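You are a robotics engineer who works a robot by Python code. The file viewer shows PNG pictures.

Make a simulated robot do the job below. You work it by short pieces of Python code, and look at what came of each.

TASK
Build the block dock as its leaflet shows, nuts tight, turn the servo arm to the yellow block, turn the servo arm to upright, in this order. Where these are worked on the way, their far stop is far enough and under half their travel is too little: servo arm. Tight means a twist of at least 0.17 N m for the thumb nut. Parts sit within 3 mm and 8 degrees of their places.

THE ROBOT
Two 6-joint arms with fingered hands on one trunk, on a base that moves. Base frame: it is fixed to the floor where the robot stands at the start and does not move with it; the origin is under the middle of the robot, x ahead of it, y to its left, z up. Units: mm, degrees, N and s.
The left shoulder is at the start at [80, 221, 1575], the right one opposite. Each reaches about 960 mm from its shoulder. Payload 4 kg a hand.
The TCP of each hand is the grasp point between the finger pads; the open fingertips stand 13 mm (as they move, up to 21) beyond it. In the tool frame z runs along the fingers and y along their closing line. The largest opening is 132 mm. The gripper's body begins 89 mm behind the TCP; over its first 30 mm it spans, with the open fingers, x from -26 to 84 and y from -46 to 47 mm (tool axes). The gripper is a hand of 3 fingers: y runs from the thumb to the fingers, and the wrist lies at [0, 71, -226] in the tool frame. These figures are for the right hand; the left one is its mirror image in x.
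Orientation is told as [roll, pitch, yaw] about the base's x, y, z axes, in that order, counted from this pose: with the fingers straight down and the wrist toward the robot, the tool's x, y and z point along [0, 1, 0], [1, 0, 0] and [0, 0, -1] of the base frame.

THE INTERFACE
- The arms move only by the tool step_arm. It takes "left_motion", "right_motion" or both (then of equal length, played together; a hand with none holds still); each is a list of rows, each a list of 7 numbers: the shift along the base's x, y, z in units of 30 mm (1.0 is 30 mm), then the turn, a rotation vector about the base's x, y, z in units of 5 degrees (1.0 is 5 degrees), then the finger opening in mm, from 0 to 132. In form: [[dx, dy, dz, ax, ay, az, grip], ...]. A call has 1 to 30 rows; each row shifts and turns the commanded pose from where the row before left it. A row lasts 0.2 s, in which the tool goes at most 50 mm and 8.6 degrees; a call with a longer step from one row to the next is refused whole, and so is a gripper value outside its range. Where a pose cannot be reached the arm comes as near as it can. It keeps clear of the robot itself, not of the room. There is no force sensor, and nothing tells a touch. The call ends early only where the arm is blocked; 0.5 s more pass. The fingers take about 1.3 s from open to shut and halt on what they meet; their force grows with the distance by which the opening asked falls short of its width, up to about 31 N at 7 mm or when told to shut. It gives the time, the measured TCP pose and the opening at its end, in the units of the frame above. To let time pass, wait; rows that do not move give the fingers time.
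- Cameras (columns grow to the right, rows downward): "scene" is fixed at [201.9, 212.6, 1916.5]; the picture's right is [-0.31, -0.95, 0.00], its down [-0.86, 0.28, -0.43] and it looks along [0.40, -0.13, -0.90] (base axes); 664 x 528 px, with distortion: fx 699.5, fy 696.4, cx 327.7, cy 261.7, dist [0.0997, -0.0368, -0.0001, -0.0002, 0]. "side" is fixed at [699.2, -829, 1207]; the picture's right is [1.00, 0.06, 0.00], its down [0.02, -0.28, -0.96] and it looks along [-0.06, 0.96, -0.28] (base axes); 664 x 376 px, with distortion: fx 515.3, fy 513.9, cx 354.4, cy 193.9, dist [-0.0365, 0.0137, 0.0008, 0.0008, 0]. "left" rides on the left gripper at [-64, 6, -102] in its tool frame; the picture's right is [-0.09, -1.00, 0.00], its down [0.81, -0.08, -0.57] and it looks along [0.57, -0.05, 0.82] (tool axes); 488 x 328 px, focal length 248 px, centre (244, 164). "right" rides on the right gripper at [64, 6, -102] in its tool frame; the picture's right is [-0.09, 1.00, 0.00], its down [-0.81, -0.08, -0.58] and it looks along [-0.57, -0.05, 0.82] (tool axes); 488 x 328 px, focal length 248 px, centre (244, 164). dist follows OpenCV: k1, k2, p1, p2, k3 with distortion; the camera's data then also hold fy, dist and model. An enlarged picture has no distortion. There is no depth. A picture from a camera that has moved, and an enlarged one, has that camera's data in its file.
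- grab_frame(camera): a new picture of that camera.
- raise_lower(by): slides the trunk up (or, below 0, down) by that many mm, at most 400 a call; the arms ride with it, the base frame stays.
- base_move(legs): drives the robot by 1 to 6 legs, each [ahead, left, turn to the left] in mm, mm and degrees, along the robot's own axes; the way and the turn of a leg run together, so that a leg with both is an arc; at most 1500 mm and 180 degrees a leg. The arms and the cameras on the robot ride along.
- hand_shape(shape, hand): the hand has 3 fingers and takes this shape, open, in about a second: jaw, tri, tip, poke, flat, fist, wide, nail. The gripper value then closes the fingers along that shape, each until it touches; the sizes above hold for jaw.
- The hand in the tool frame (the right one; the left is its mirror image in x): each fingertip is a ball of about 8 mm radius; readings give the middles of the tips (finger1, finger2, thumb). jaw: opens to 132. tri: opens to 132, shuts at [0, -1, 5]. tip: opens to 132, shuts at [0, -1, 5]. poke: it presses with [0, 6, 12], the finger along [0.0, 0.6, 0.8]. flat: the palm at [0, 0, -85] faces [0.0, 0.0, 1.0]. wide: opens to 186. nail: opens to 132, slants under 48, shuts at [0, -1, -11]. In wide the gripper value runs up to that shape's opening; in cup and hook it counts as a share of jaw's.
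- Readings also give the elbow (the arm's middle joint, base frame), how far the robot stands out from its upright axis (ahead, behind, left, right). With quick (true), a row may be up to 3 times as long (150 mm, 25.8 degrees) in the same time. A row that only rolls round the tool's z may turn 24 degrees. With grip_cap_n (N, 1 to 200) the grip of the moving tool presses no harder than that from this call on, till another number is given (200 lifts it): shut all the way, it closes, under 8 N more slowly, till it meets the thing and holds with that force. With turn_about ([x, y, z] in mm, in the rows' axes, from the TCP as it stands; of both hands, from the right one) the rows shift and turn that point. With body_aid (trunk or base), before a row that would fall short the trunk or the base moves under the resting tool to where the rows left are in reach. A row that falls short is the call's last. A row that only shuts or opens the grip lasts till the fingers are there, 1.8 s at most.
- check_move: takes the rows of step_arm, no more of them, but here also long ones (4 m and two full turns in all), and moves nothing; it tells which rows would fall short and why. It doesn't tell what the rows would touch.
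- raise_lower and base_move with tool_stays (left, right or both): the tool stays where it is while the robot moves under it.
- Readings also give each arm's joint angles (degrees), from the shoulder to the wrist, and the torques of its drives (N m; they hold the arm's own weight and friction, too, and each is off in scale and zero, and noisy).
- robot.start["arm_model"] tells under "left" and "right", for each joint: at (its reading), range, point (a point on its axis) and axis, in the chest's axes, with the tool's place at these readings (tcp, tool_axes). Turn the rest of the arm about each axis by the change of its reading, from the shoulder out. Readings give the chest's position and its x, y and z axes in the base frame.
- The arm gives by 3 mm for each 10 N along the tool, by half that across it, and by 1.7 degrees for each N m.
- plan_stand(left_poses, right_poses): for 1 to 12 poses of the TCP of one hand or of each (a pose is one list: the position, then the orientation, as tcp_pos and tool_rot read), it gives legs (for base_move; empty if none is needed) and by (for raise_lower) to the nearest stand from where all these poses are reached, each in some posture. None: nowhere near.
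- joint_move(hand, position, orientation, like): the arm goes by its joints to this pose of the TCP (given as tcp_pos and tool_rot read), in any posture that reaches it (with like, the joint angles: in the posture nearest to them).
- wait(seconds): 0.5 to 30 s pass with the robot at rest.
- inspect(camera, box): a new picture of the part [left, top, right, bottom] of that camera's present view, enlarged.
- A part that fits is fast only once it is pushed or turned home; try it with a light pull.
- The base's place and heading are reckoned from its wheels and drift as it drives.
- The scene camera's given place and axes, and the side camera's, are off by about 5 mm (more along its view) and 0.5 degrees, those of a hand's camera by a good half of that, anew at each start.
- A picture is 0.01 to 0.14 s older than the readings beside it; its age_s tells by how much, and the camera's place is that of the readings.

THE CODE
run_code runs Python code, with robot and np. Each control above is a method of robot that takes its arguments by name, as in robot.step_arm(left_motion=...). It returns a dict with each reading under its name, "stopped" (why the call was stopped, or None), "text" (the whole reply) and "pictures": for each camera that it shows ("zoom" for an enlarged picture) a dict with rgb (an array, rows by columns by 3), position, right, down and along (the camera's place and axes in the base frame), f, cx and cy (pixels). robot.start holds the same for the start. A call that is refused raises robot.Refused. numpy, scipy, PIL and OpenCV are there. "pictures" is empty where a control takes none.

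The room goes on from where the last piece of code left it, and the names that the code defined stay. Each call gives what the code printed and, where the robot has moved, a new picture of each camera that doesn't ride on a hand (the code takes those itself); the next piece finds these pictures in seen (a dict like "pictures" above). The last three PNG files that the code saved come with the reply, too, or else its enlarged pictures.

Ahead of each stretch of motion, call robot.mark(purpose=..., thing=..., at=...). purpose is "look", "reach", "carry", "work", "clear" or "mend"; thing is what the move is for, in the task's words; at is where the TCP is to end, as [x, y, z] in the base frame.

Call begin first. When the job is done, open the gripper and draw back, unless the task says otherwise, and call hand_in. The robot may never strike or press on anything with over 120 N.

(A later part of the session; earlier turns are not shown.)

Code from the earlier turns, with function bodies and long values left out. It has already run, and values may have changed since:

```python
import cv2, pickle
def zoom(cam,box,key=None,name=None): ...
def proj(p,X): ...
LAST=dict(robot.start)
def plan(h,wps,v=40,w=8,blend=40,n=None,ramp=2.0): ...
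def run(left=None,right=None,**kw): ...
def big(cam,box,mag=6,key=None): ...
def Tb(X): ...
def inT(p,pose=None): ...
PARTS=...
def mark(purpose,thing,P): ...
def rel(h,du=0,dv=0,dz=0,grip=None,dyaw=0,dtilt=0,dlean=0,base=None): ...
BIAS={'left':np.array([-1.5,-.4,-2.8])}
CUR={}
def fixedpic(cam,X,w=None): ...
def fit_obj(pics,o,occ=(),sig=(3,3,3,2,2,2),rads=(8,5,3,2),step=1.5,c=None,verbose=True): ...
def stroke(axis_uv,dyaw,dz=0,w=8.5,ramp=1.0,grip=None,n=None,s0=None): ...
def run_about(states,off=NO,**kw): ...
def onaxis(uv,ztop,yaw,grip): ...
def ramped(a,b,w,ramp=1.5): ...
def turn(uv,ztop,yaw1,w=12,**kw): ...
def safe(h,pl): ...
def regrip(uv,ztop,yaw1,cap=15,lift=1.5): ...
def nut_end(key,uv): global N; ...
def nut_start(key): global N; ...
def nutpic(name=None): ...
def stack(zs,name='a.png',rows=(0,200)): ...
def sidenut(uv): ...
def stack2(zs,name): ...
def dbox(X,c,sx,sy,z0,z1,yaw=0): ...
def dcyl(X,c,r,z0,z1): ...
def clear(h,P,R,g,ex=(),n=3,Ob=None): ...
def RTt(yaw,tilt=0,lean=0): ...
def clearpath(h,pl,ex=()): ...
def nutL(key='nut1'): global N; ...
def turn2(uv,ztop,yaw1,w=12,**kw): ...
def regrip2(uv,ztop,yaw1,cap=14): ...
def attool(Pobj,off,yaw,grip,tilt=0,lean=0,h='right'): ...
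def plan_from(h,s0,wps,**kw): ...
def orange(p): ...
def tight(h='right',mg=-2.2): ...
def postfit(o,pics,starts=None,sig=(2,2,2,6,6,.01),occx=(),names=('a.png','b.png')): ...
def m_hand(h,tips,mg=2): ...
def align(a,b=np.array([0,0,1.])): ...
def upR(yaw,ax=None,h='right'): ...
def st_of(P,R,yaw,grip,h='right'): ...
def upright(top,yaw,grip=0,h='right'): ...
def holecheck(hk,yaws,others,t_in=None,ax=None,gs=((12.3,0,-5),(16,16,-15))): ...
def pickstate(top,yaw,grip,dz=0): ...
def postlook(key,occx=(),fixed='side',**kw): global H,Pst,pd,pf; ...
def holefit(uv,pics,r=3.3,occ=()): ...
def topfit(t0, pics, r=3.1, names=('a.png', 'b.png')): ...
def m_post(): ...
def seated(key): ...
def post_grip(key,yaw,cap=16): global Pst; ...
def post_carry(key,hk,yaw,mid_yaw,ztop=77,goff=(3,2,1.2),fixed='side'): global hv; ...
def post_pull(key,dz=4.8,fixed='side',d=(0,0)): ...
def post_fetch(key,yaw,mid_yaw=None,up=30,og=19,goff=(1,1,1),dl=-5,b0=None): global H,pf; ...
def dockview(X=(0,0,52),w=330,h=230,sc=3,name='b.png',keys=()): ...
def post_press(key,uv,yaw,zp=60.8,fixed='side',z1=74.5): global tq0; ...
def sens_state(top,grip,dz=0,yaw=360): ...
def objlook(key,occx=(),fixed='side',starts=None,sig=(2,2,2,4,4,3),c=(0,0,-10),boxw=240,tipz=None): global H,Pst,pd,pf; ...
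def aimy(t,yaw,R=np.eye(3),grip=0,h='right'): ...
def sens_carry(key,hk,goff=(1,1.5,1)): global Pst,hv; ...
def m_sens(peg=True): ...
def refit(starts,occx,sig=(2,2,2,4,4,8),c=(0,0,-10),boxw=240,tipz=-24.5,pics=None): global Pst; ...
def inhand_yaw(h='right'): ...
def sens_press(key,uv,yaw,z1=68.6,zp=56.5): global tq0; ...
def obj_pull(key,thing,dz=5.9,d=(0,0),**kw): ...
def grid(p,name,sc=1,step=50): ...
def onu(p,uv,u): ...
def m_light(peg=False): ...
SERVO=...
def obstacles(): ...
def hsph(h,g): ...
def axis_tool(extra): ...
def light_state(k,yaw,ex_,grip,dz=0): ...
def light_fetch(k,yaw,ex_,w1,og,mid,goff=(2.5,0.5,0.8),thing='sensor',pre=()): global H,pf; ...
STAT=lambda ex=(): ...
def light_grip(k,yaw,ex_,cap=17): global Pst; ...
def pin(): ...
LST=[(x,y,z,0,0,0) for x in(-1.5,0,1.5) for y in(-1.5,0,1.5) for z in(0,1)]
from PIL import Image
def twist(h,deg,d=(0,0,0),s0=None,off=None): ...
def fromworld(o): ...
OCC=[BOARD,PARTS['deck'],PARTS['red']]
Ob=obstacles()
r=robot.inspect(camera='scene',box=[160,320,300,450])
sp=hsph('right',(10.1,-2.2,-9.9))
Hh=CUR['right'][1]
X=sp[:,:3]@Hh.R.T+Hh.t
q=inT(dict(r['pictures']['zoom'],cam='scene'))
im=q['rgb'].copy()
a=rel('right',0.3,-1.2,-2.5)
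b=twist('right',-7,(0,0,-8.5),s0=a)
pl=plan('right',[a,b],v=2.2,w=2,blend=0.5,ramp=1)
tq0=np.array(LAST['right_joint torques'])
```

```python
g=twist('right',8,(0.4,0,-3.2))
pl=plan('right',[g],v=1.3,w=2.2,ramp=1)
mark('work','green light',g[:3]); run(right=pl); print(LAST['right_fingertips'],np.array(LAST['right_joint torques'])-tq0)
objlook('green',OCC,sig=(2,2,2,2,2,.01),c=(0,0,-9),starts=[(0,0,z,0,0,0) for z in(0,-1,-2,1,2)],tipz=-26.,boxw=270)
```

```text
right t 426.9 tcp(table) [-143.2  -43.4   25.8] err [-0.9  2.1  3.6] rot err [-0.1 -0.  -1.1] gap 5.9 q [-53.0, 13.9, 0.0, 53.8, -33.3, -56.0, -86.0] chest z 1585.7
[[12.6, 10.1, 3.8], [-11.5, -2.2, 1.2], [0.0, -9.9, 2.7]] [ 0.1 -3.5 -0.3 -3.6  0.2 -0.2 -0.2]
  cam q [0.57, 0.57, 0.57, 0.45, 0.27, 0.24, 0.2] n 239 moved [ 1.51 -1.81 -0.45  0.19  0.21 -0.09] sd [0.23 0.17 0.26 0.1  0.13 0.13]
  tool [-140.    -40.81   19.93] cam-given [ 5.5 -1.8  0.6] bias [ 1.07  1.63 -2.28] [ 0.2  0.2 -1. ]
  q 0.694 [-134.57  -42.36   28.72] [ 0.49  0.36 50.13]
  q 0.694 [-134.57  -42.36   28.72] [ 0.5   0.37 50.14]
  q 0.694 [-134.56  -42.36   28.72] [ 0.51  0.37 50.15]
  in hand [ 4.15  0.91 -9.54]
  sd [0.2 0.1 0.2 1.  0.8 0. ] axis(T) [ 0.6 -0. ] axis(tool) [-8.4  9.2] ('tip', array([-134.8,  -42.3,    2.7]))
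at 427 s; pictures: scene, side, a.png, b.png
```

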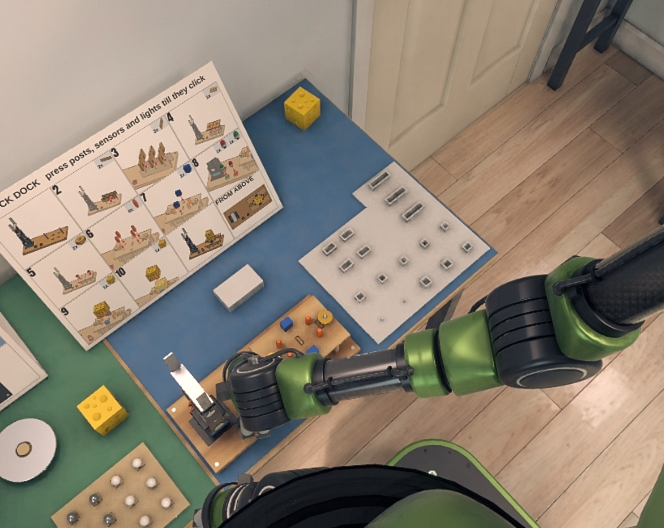

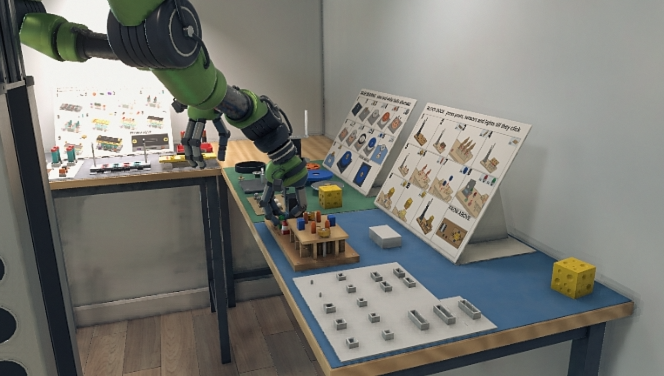

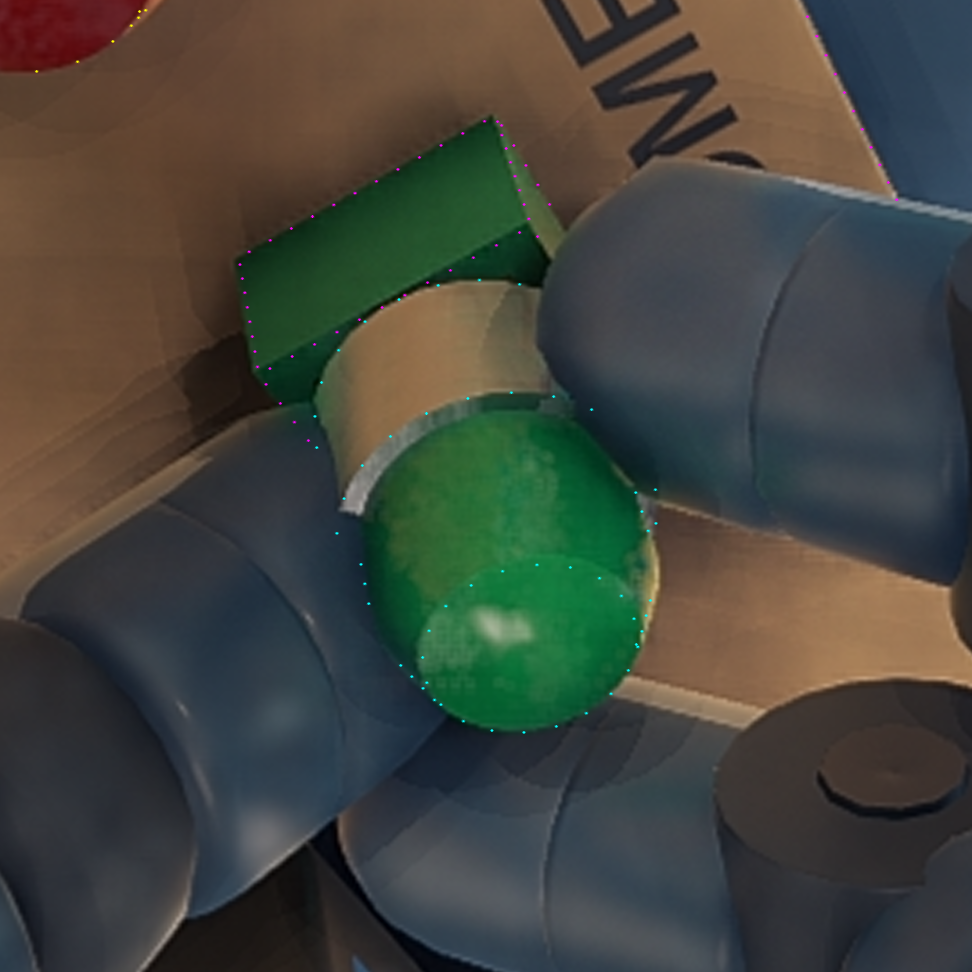

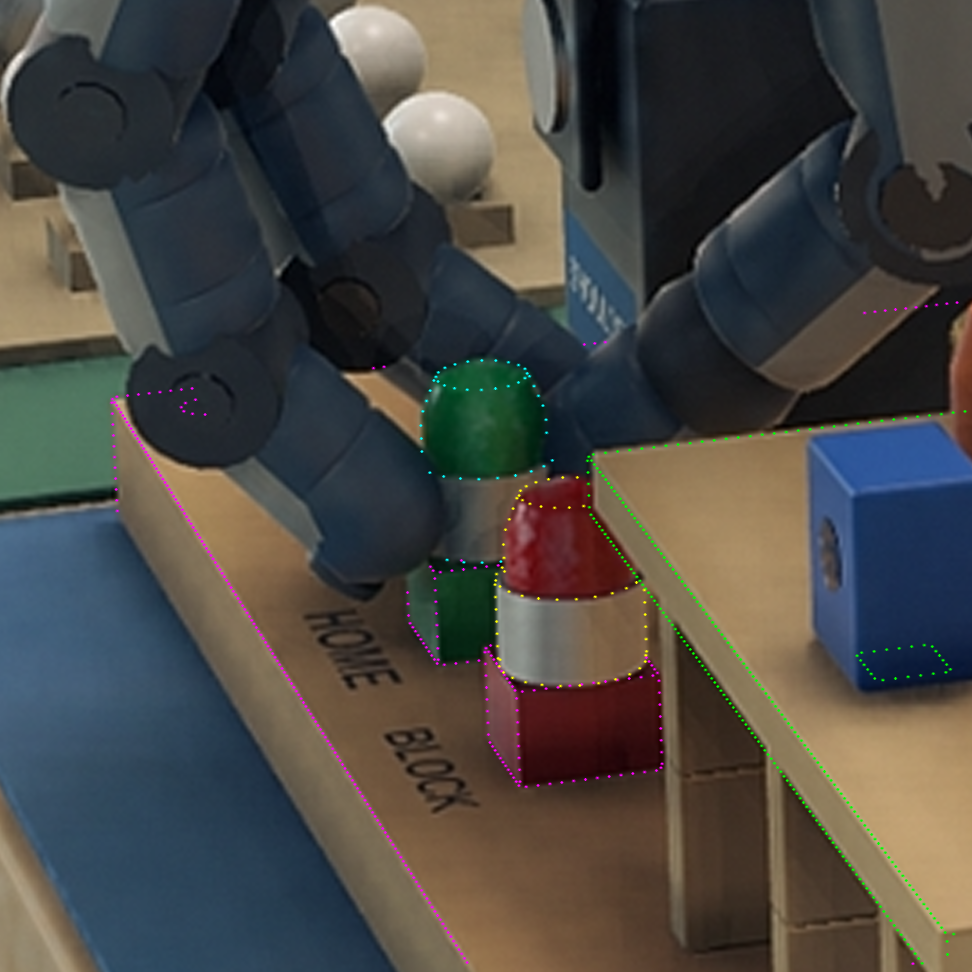

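```python
g=rel('right',0,0,-3.3)
mark('work','green light',g[:3]); run(right=plan('right',[g],v=1.5,ramp=1)); print(LAST['right_fingertips'],np.array(LAST['right_joint torques'])-tq0)
objlook('green',OCC,sig=(2,2,2,2,2,.01),c=(0,0,-9),starts=[(0,0,z,0,0,0) for z in(0,-1,-2,1,2)],tipz=-26.,boxw=270)
```

```text
right t 428.0 tcp(table) [-142.3  -43.3   24.7] err [-0.9  1.2  5.8] rot err [-0.  -0.1 -1. ] gap 6.7 q [-53.0, 14.1, 0.0, 53.2, -33.5, -55.5, -85.8] chest z 1585.8
[[12.6, 10.1, 3.8], [-11.5, -2.2, 1.2], [0.3, -10.4, 1.7]] [-0.9 -4.8  0.1 -4.5  0.3  0.2  0. ]
  cam q [0.57, 0.57, 0.57, 0.57, 0.57, 0.28, 0.19] n 237 moved [ 0.76  0.09  0.    0.18  0.2  -0.04] sd [0.22 0.17 0.26 0.1  0.12 0.13]
  tool [-140.15  -40.6    18.67] cam-given [4.8 0.1 1. ] bias [ 0.92  1.85 -0.25] [ 0.3  0.2 -0.9]
  q 0.670 [-134.57  -42.22   28.08] [ 0.69  0.74 50.23]
  q 0.669 [-134.57  -42.23   28.09] [ 0.74  0.65 50.24]
  q 0.668 [-134.58  -42.25   28.08] [ 0.81  0.46 50.23]
  in hand [  4.21   1.03 -10.18]
  sd [0.2 0.1 0.2 1.3 1.1 0. ] axis(T) [1.  0.1] axis(tool) [-8.2  8.9] ('tip', array([-135. ,  -42.3,    2.1]))
at 428 s; pictures: scene, side, a.png, b.png
```

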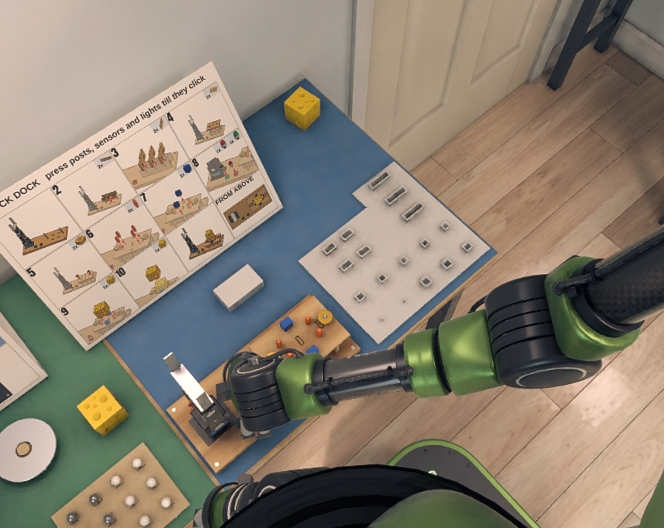

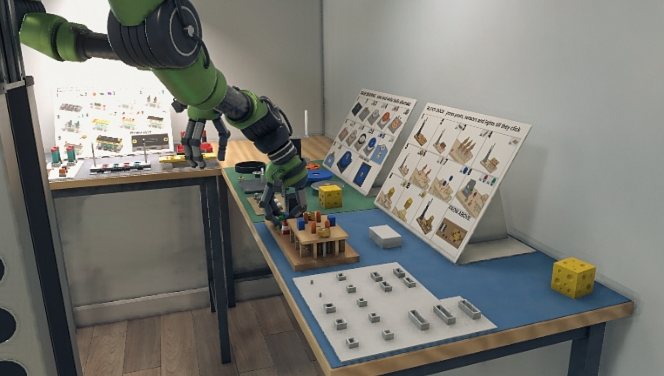

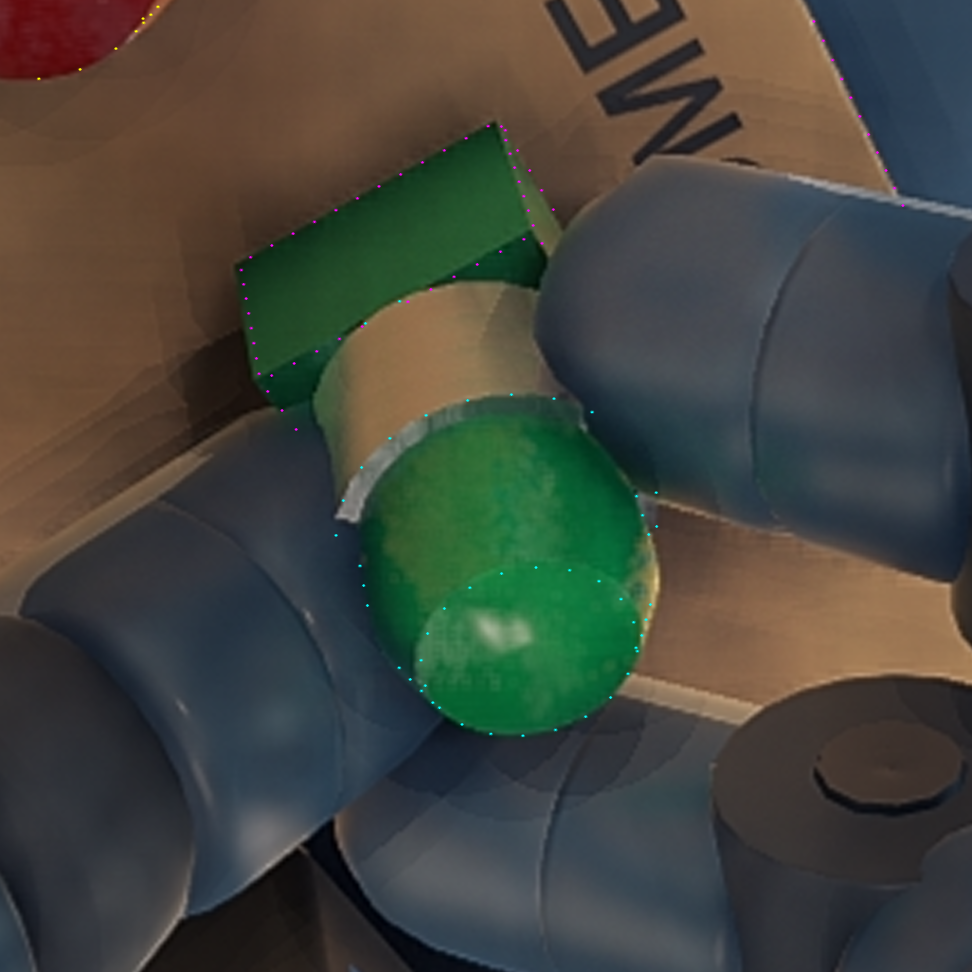

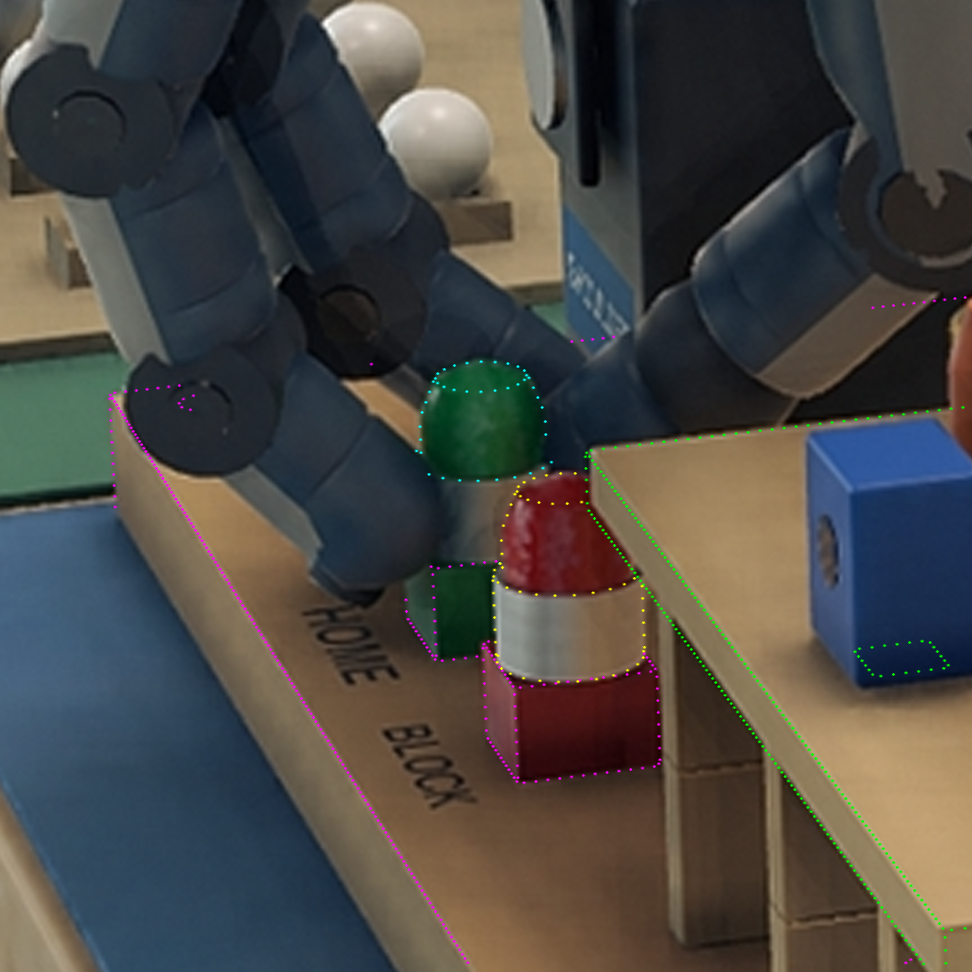

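```python
obj_pull('green','green light',dz=7.1,d=(-0.3,0.2),sig=(2,2,2,2,2,.01),c=(0,0,-9),tipz=-26.,boxw=270)
```

```text
right t 429.2 tcp(table) [-142.   -42.9   26.8] err [-0.7  0.7  0.8] rot err [-0.2 -0.1 -0.9] gap 5.7 q [-53.0, 13.6, 0.0, 54.5, -33.1, -56.3, -86.4] chest z 1584.4
[[12.6, 10.1, 3.8], [-11.5, -2.2, 1.2], [0.1, -11.0, 3.5]] [-1.1 -1.7 -0.1 -0.5  0.2 -0.6 -0.4]
  cam q [0.56, 0.56, 0.56, 0.56, 0.33, 0.26, 0.21] n 244 moved [ 0.59 -0.7  -0.98  0.19  0.21 -0.03] sd [0.22 0.17 0.27 0.1  0.12 0.13]
  tool [-139.7   -40.81   20.6 ] cam-given [ 4.6 -0.7  0. ] bias [ 1.67  1.44 -5.41] [ 0.1  0.1 -0.9]
  q 0.702 [-134.42  -42.3    28.11] [ 1.22  0.58 50.22]
  q 0.700 [-134.43  -42.31   28.12] [ 1.16  0.58 50.23]
  q 0.691 [-134.42  -42.3    28.12] [ 1.03  0.96 50.22]
  in hand [ 4.2   0.72 -8.26]
  sd [0.2 0.1 0.2 1.3 1.1 0. ] axis(T) [ 1.3 -0.3] axis(tool) [-7.6  9.4] ('tip', array([-135. ,  -42.1,    2.1]))
at 429 s; pictures: scene, side, a.png, b.png
```

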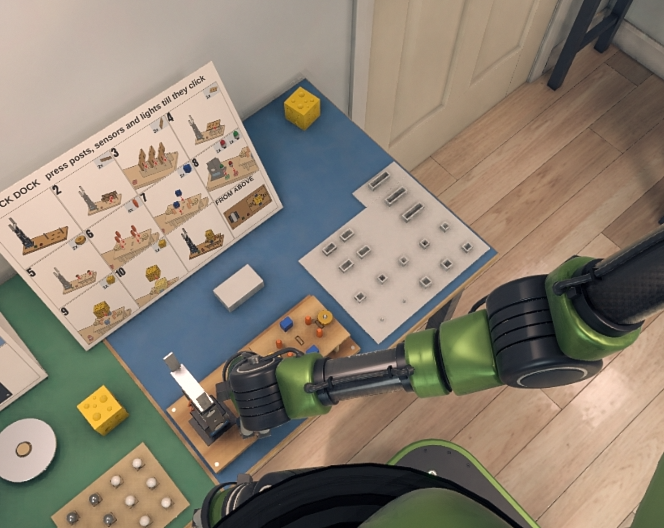

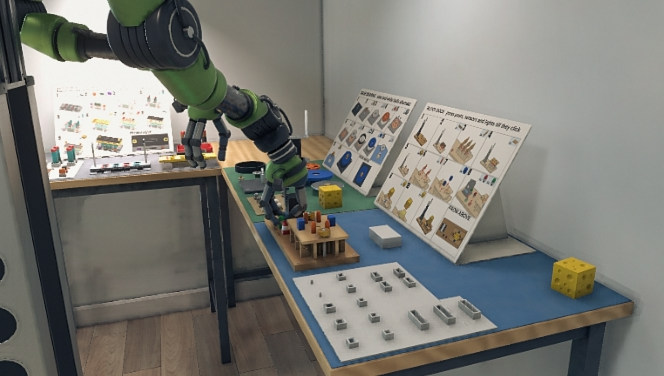

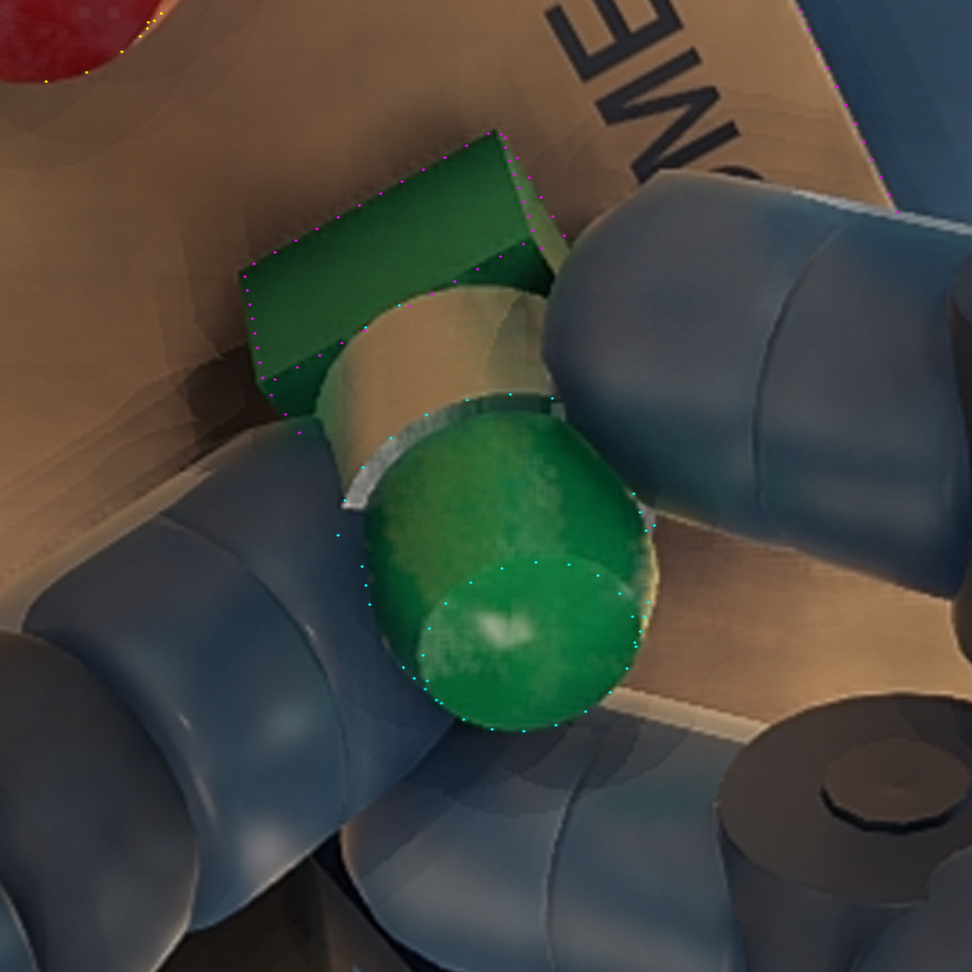

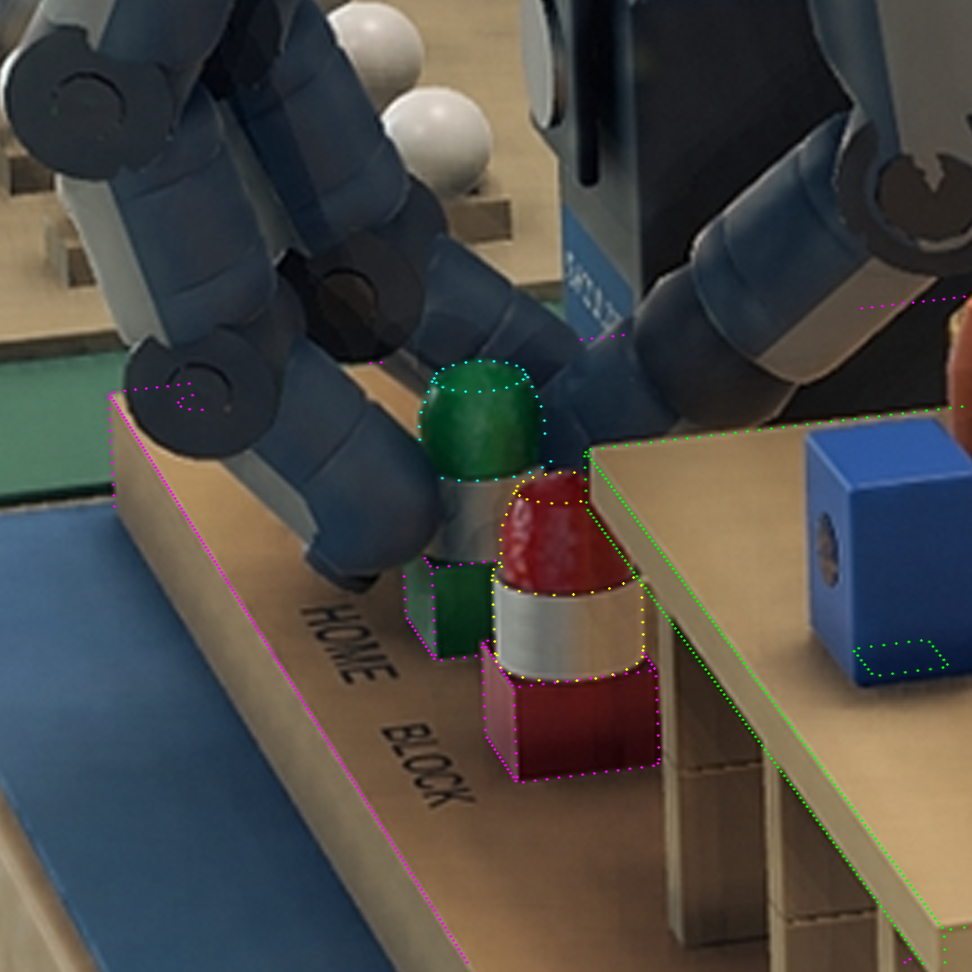

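```python
obj_pull('green','green light',dz=0.8,d=(0,0),sig=(2,2,2,2,2,.01),c=(0,0,-9),tipz=-26.,boxw=270)
z=zoom('scene',[85,225,250,356]); Image.fromarray(z['rgb']).resize((1328,int(1328*z['rgb'].shape[0]/z['rgb'].shape[1])),Image.LANCZOS).save('a.png')
z=big('scene',[170,165,290,270],6); Image.fromarray(z['rgb']).resize((1300,int(1300*z['rgb'].shape[0]/z['rgb'].shape[1])),Image.LANCZOS).save('b.png')
z=big('scene',[50,250,200,355],6); Image.fromarray(z['rgb']).resize((1400,int(1400*z['rgb'].shape[0]/z['rgb'].shape[1])),Image.LANCZOS).save('a.png')
```

```text
right t 429.4 tcp(table) [-142.1  -43.    26.9] err [-0.8  0.7  0.1] rot err [-0.2 -0.1 -0.9] gap 5.6 q [-53.0, 13.6, 0.0, 54.5, -33.1, -56.3, -86.4] chest z 1584.4
[[12.6, 10.1, 3.8], [-11.5, -2.2, 1.2], [0.1, -11.0, 3.5]] [-1.1 -1.4  0.2 -0.5  0.2 -0.4 -0.3]
  cam q [0.56, 0.56, 0.56, 0.56, 0.33, 0.25, 0.21] n 244 moved [ 0.64 -0.75 -0.82  0.2   0.21 -0.02] sd [0.22 0.17 0.27 0.1  0.12 0.13]
  tool [-139.67  -40.88   20.77] cam-given [ 4.6 -0.7  0.2] bias [ 1.69  1.37 -6.05] [ 0.1  0.2 -0.9]
  q 0.707 [-134.46  -42.35   28.  ] [ 1.25  0.51 50.23]
  q 0.707 [-134.48  -42.35   27.98] [ 1.22  0.46 50.24]
  q 0.706 [-134.46  -42.36   28.  ] [ 1.29  0.48 50.23]
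  in hand [ 4.18  0.69 -7.98]
  sd [0.2 0.1 0.2 1.4 1.1 0. ] axis(T) [ 1.3 -0.4] axis(tool) [-7.6  9.5] ('tip', array([-135. ,  -42.2,    2. ]))
at 429 s; pictures: scene, side, b.png, a.png
```

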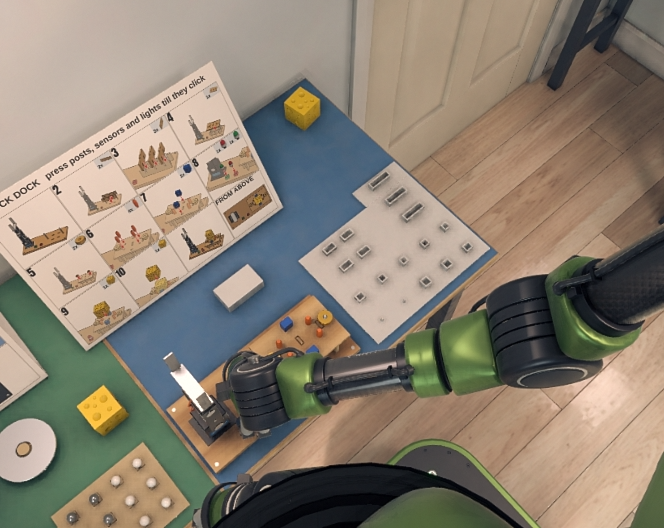

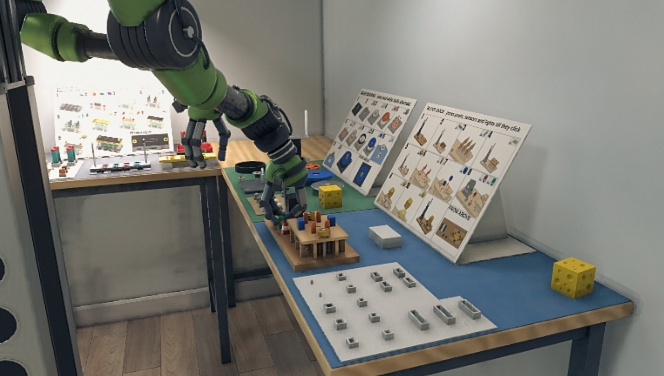

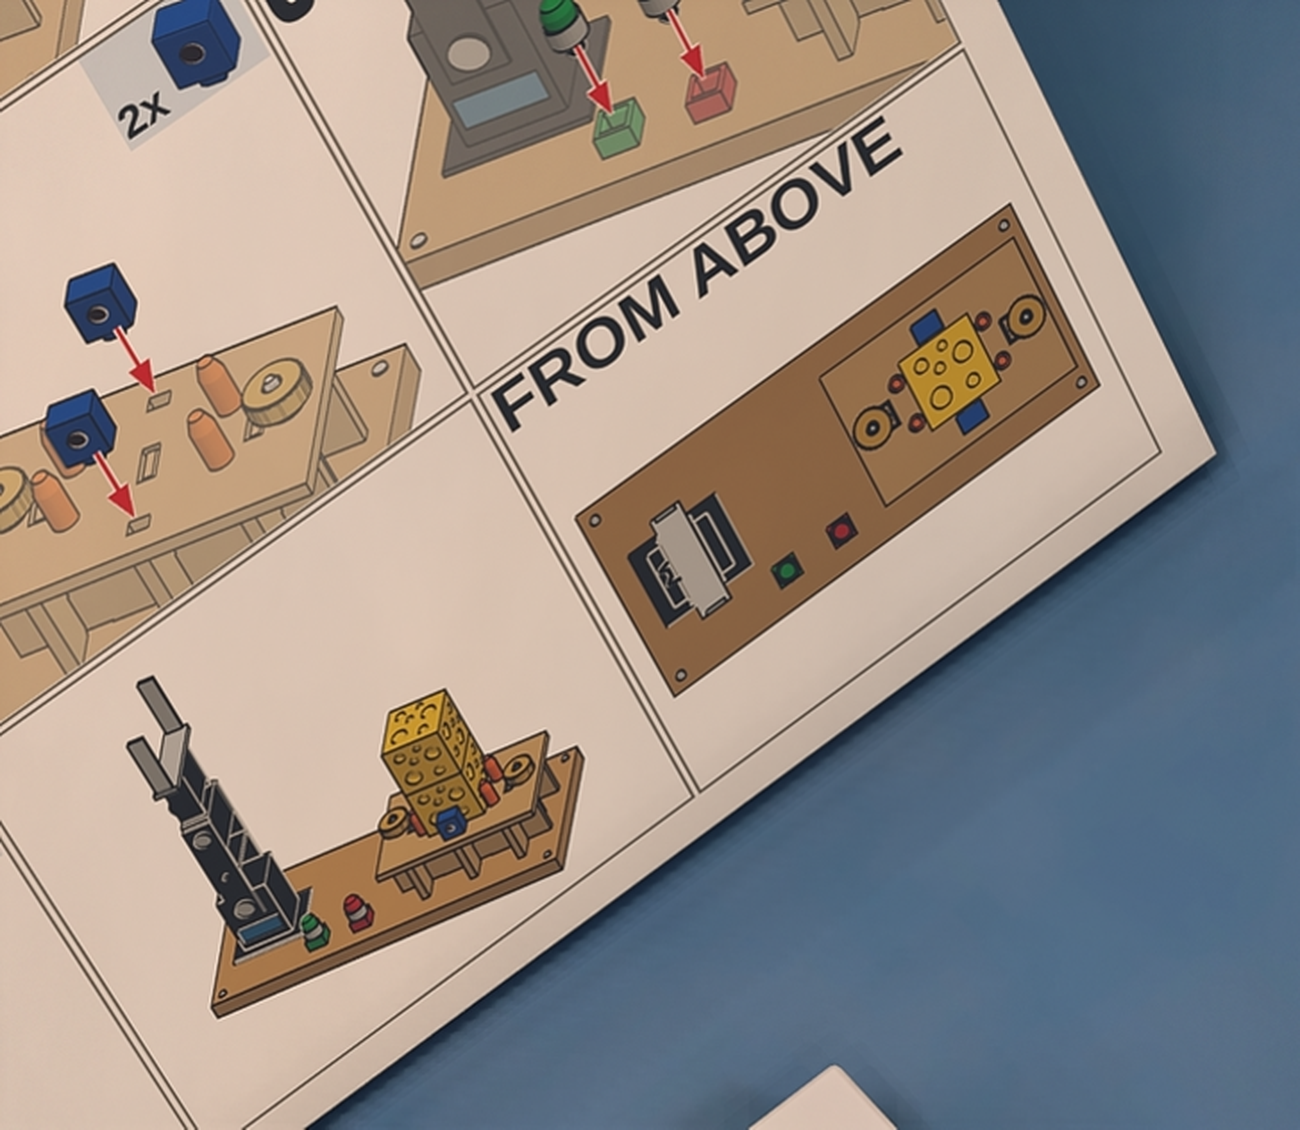

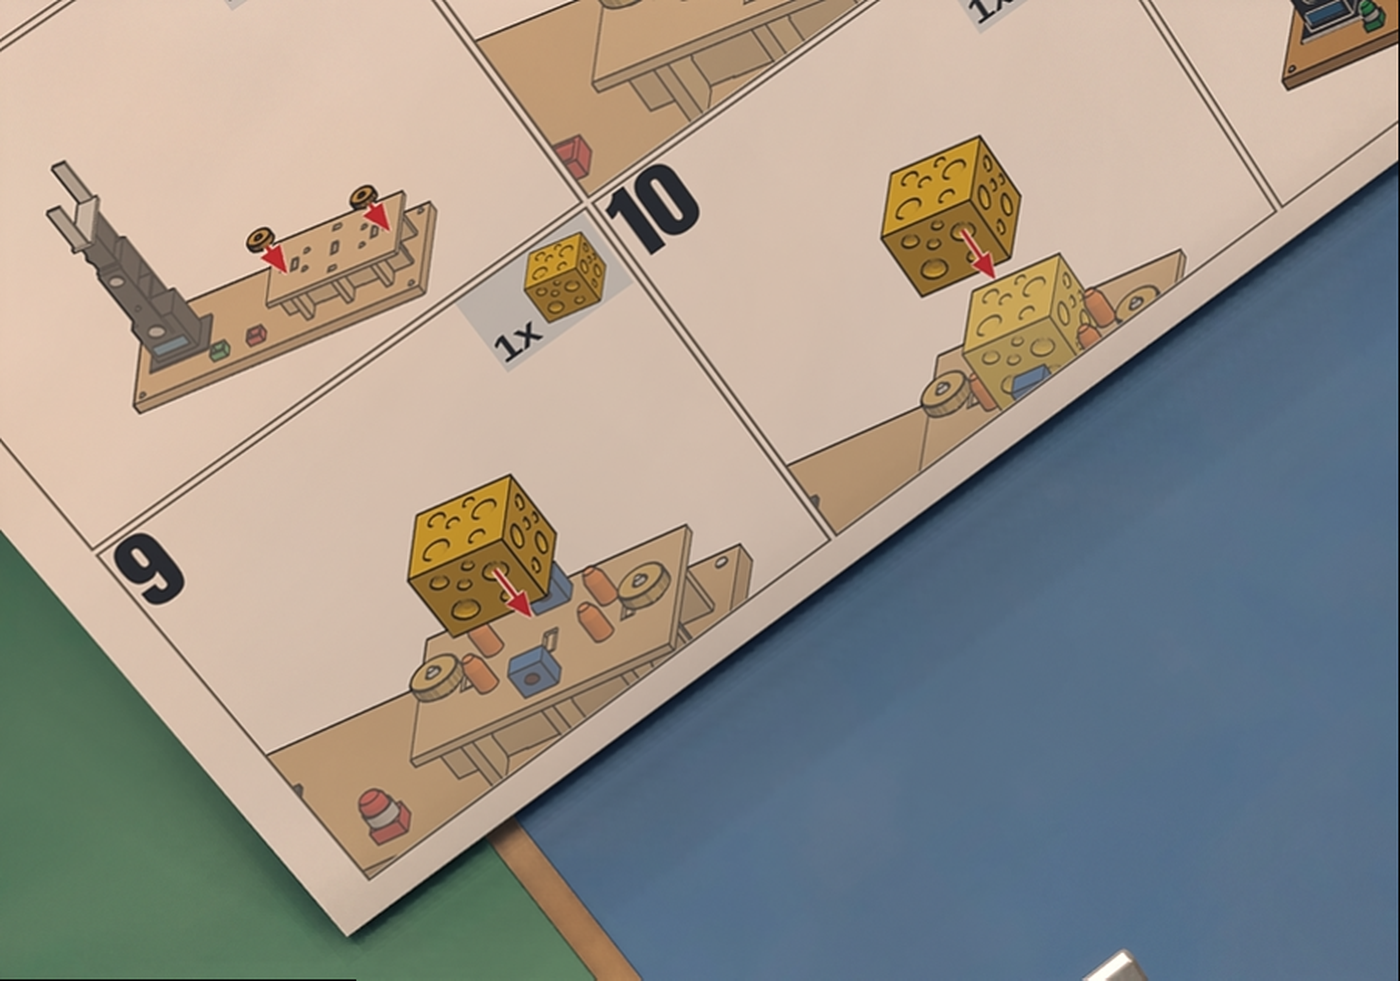

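```python
PARTS['green']=m_light().at(np.array([-134.7,-42.3,28.0]),np.eye(3))
def rect(p,o,face='top',n=400,s=30):
    g=np.linspace(-s,s,n); a,b=np.meshgrid(g,-g)
    L={'top':np.stack([a,b,0*a],-1),'front':np.stack([a,0*a-24.4,b-24.4],-1),'right':np.stack([0*a+24.4,a,b-24.4],-1),'left':np.stack([0*a-24.4,-a,b-24.4],-1)}[face]
    uv=proj(p,L.reshape(-1,3)@o.R.T+o.t).reshape(n,n,2).astype(np.float32)-.5
    return cv2.remap(np.asarray(p['rgb']),uv[...,0],uv[...,1],cv2.INTER_CUBIC)
rows=[]
for k in('kL','kR'):
    o=PARTS[k]; ps=fixedpic('scene',o.t-[0,0,20]); pdd=fixedpic('side',o.t-[0,0,20])
    o2=fit_obj([ps,pdd],o.at(o.t.copy(),o.R.copy()),[],sig=(3,3,.5,.2,.2,3),rads=(6,4,3,2),step=1.)
    rows.append(np.hstack([rect(ps,o2),rect(ps,o2,'front'),rect(pdd,o2,'right')]))
Image.fromarray(np.vstack(rows)).save('a.png')
z=big('scene',[215,180,280,235],6); im=z['rgb']; Image.fromarray(im).resize((im.shape[1]*2,im.shape[0]*2),Image.BICUBIC).save('b.png')
```

```text
fit: t [-297.73  124.65   34.75] rot [0.22 0.22 1.32] n [430, 431] med 0.34 sd [0.05 0.06 0.08 0.1  0.09 0.09]
  fit: t [318.03 367.03  35.27] rot [ 0.09 -0.04 10.39] n [394, 432] med 0.33 sd [0.05 0.06 0.05 0.09 0.09 0.11]
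at 429 s; pictures: a.png, b.png
```

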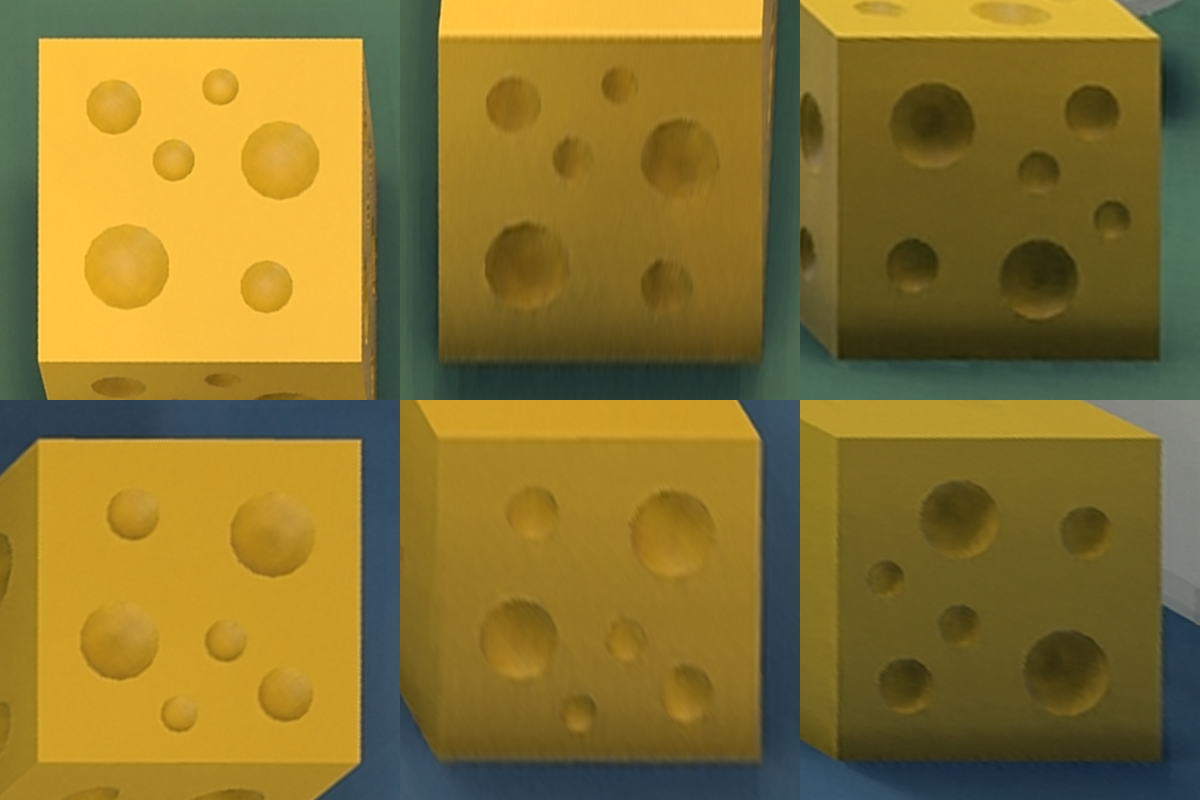

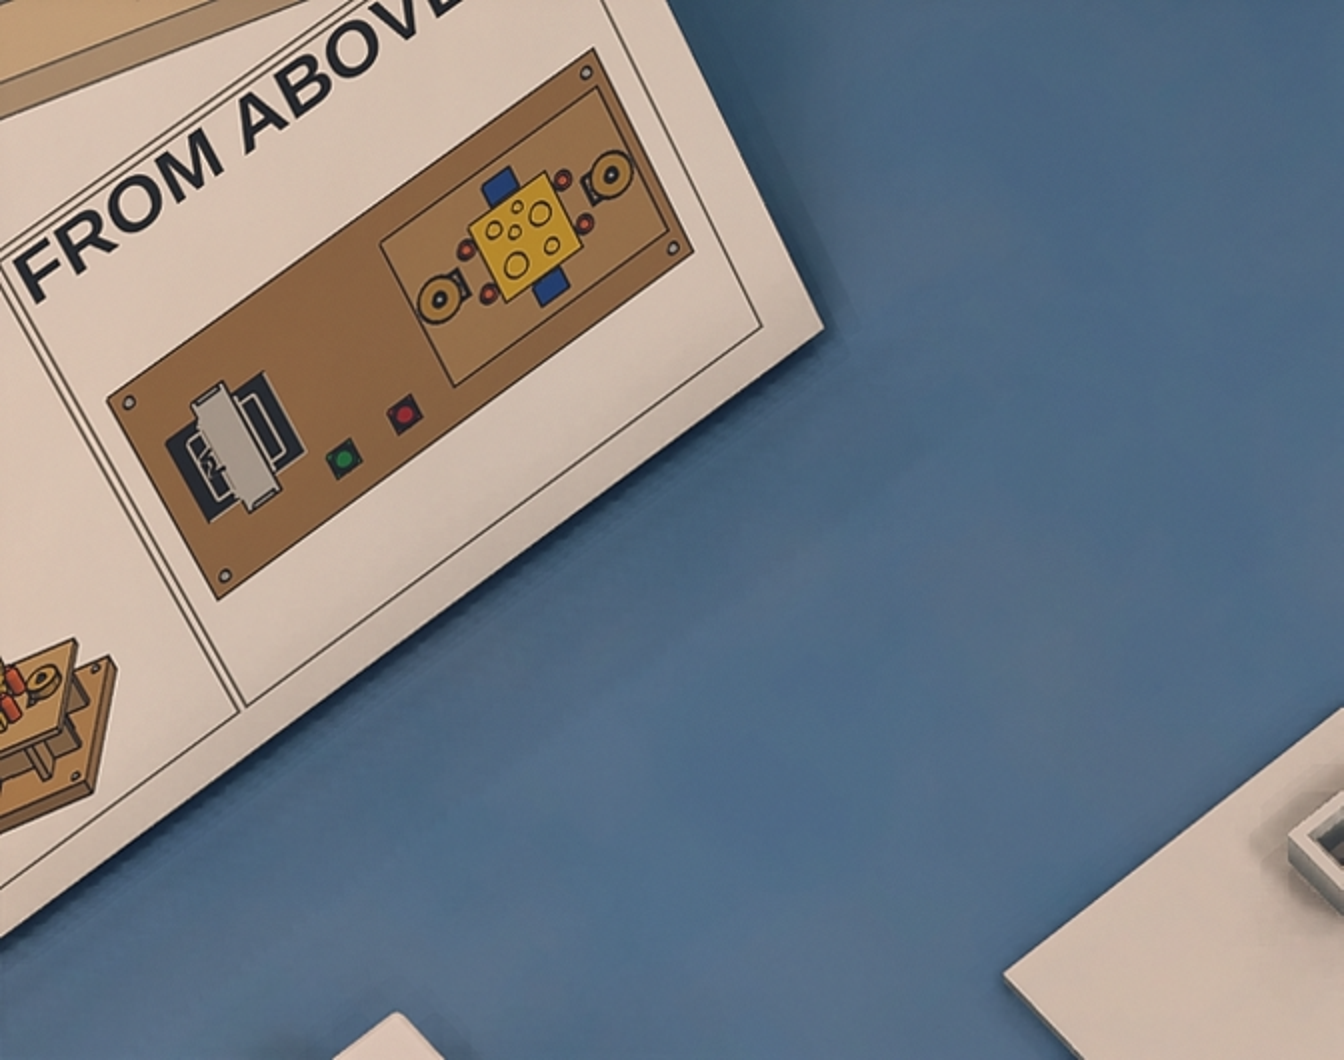

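```python
print(LAST['chest position'],LAST['trunk travel left (down, up)'],LAST['stands out'],Tb(np.array(LAST['right_elbow'])),Tb(np.array(LAST['left_elbow'])),LAST['left_joint angles'])
for j in robot.start['arm_model']['left']['joints'] if 'joints' in robot.start['arm_model']['left'] else [robot.start['arm_model']['left']]: print(j)
```

```text
[184.6, -28.2, 1584.4] [-838.0, 2.0] [444.0, 290.0, 367.0, 319.0] [ 118.8 -274.1  421.3] [-302.5 -540.9  467.2] [-21.0, -40.4, 0.0, 122.8, -39.0, -69.2, -103.3]
{'at': [2.24, 51.94, 0.0, 16.62, -1.51, -108.37, -2.2], 'range': [[-107.0, 107.0], [-66.0, 124.0], [0.0, 0.0], [2.0, 147.0], [-164.0, 164.0], [-115.0, 115.0], [-172.0, 172.0]], 'point': [[73.5, 220.6, 104.1], [73.9, 220.6, 0.5], [162.7, 224.1, -68.5], [393.1, 233.1, -199.6], [481.3, 236.5, -274.5], [698.0, 245.0, -358.7], [653.3, 245.0, -412.6]], 'axis': [[-0.0039, -0.0002, 1.0], [0.0391, -0.9992, 0.0], [0.0, 0.0, 0.0], [0.0391, -0.9992, 0.0], [-0.9315, -0.0365, 0.3618], [0.0296, -0.9993, -0.0246], [0.6376, -0.0001, 0.7703]], 'slides': [False, False, False, False, False, False, False], 'tcp': [628.8, 245.0, -584.8], 'tool_axes': [[0.0, 1.0, 0.0001], [1.0, 0.0, 0.0067], [0.0067, 0.0001, -1.0]]}
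at 429 s; pictures: none, as the robot has not moved
```

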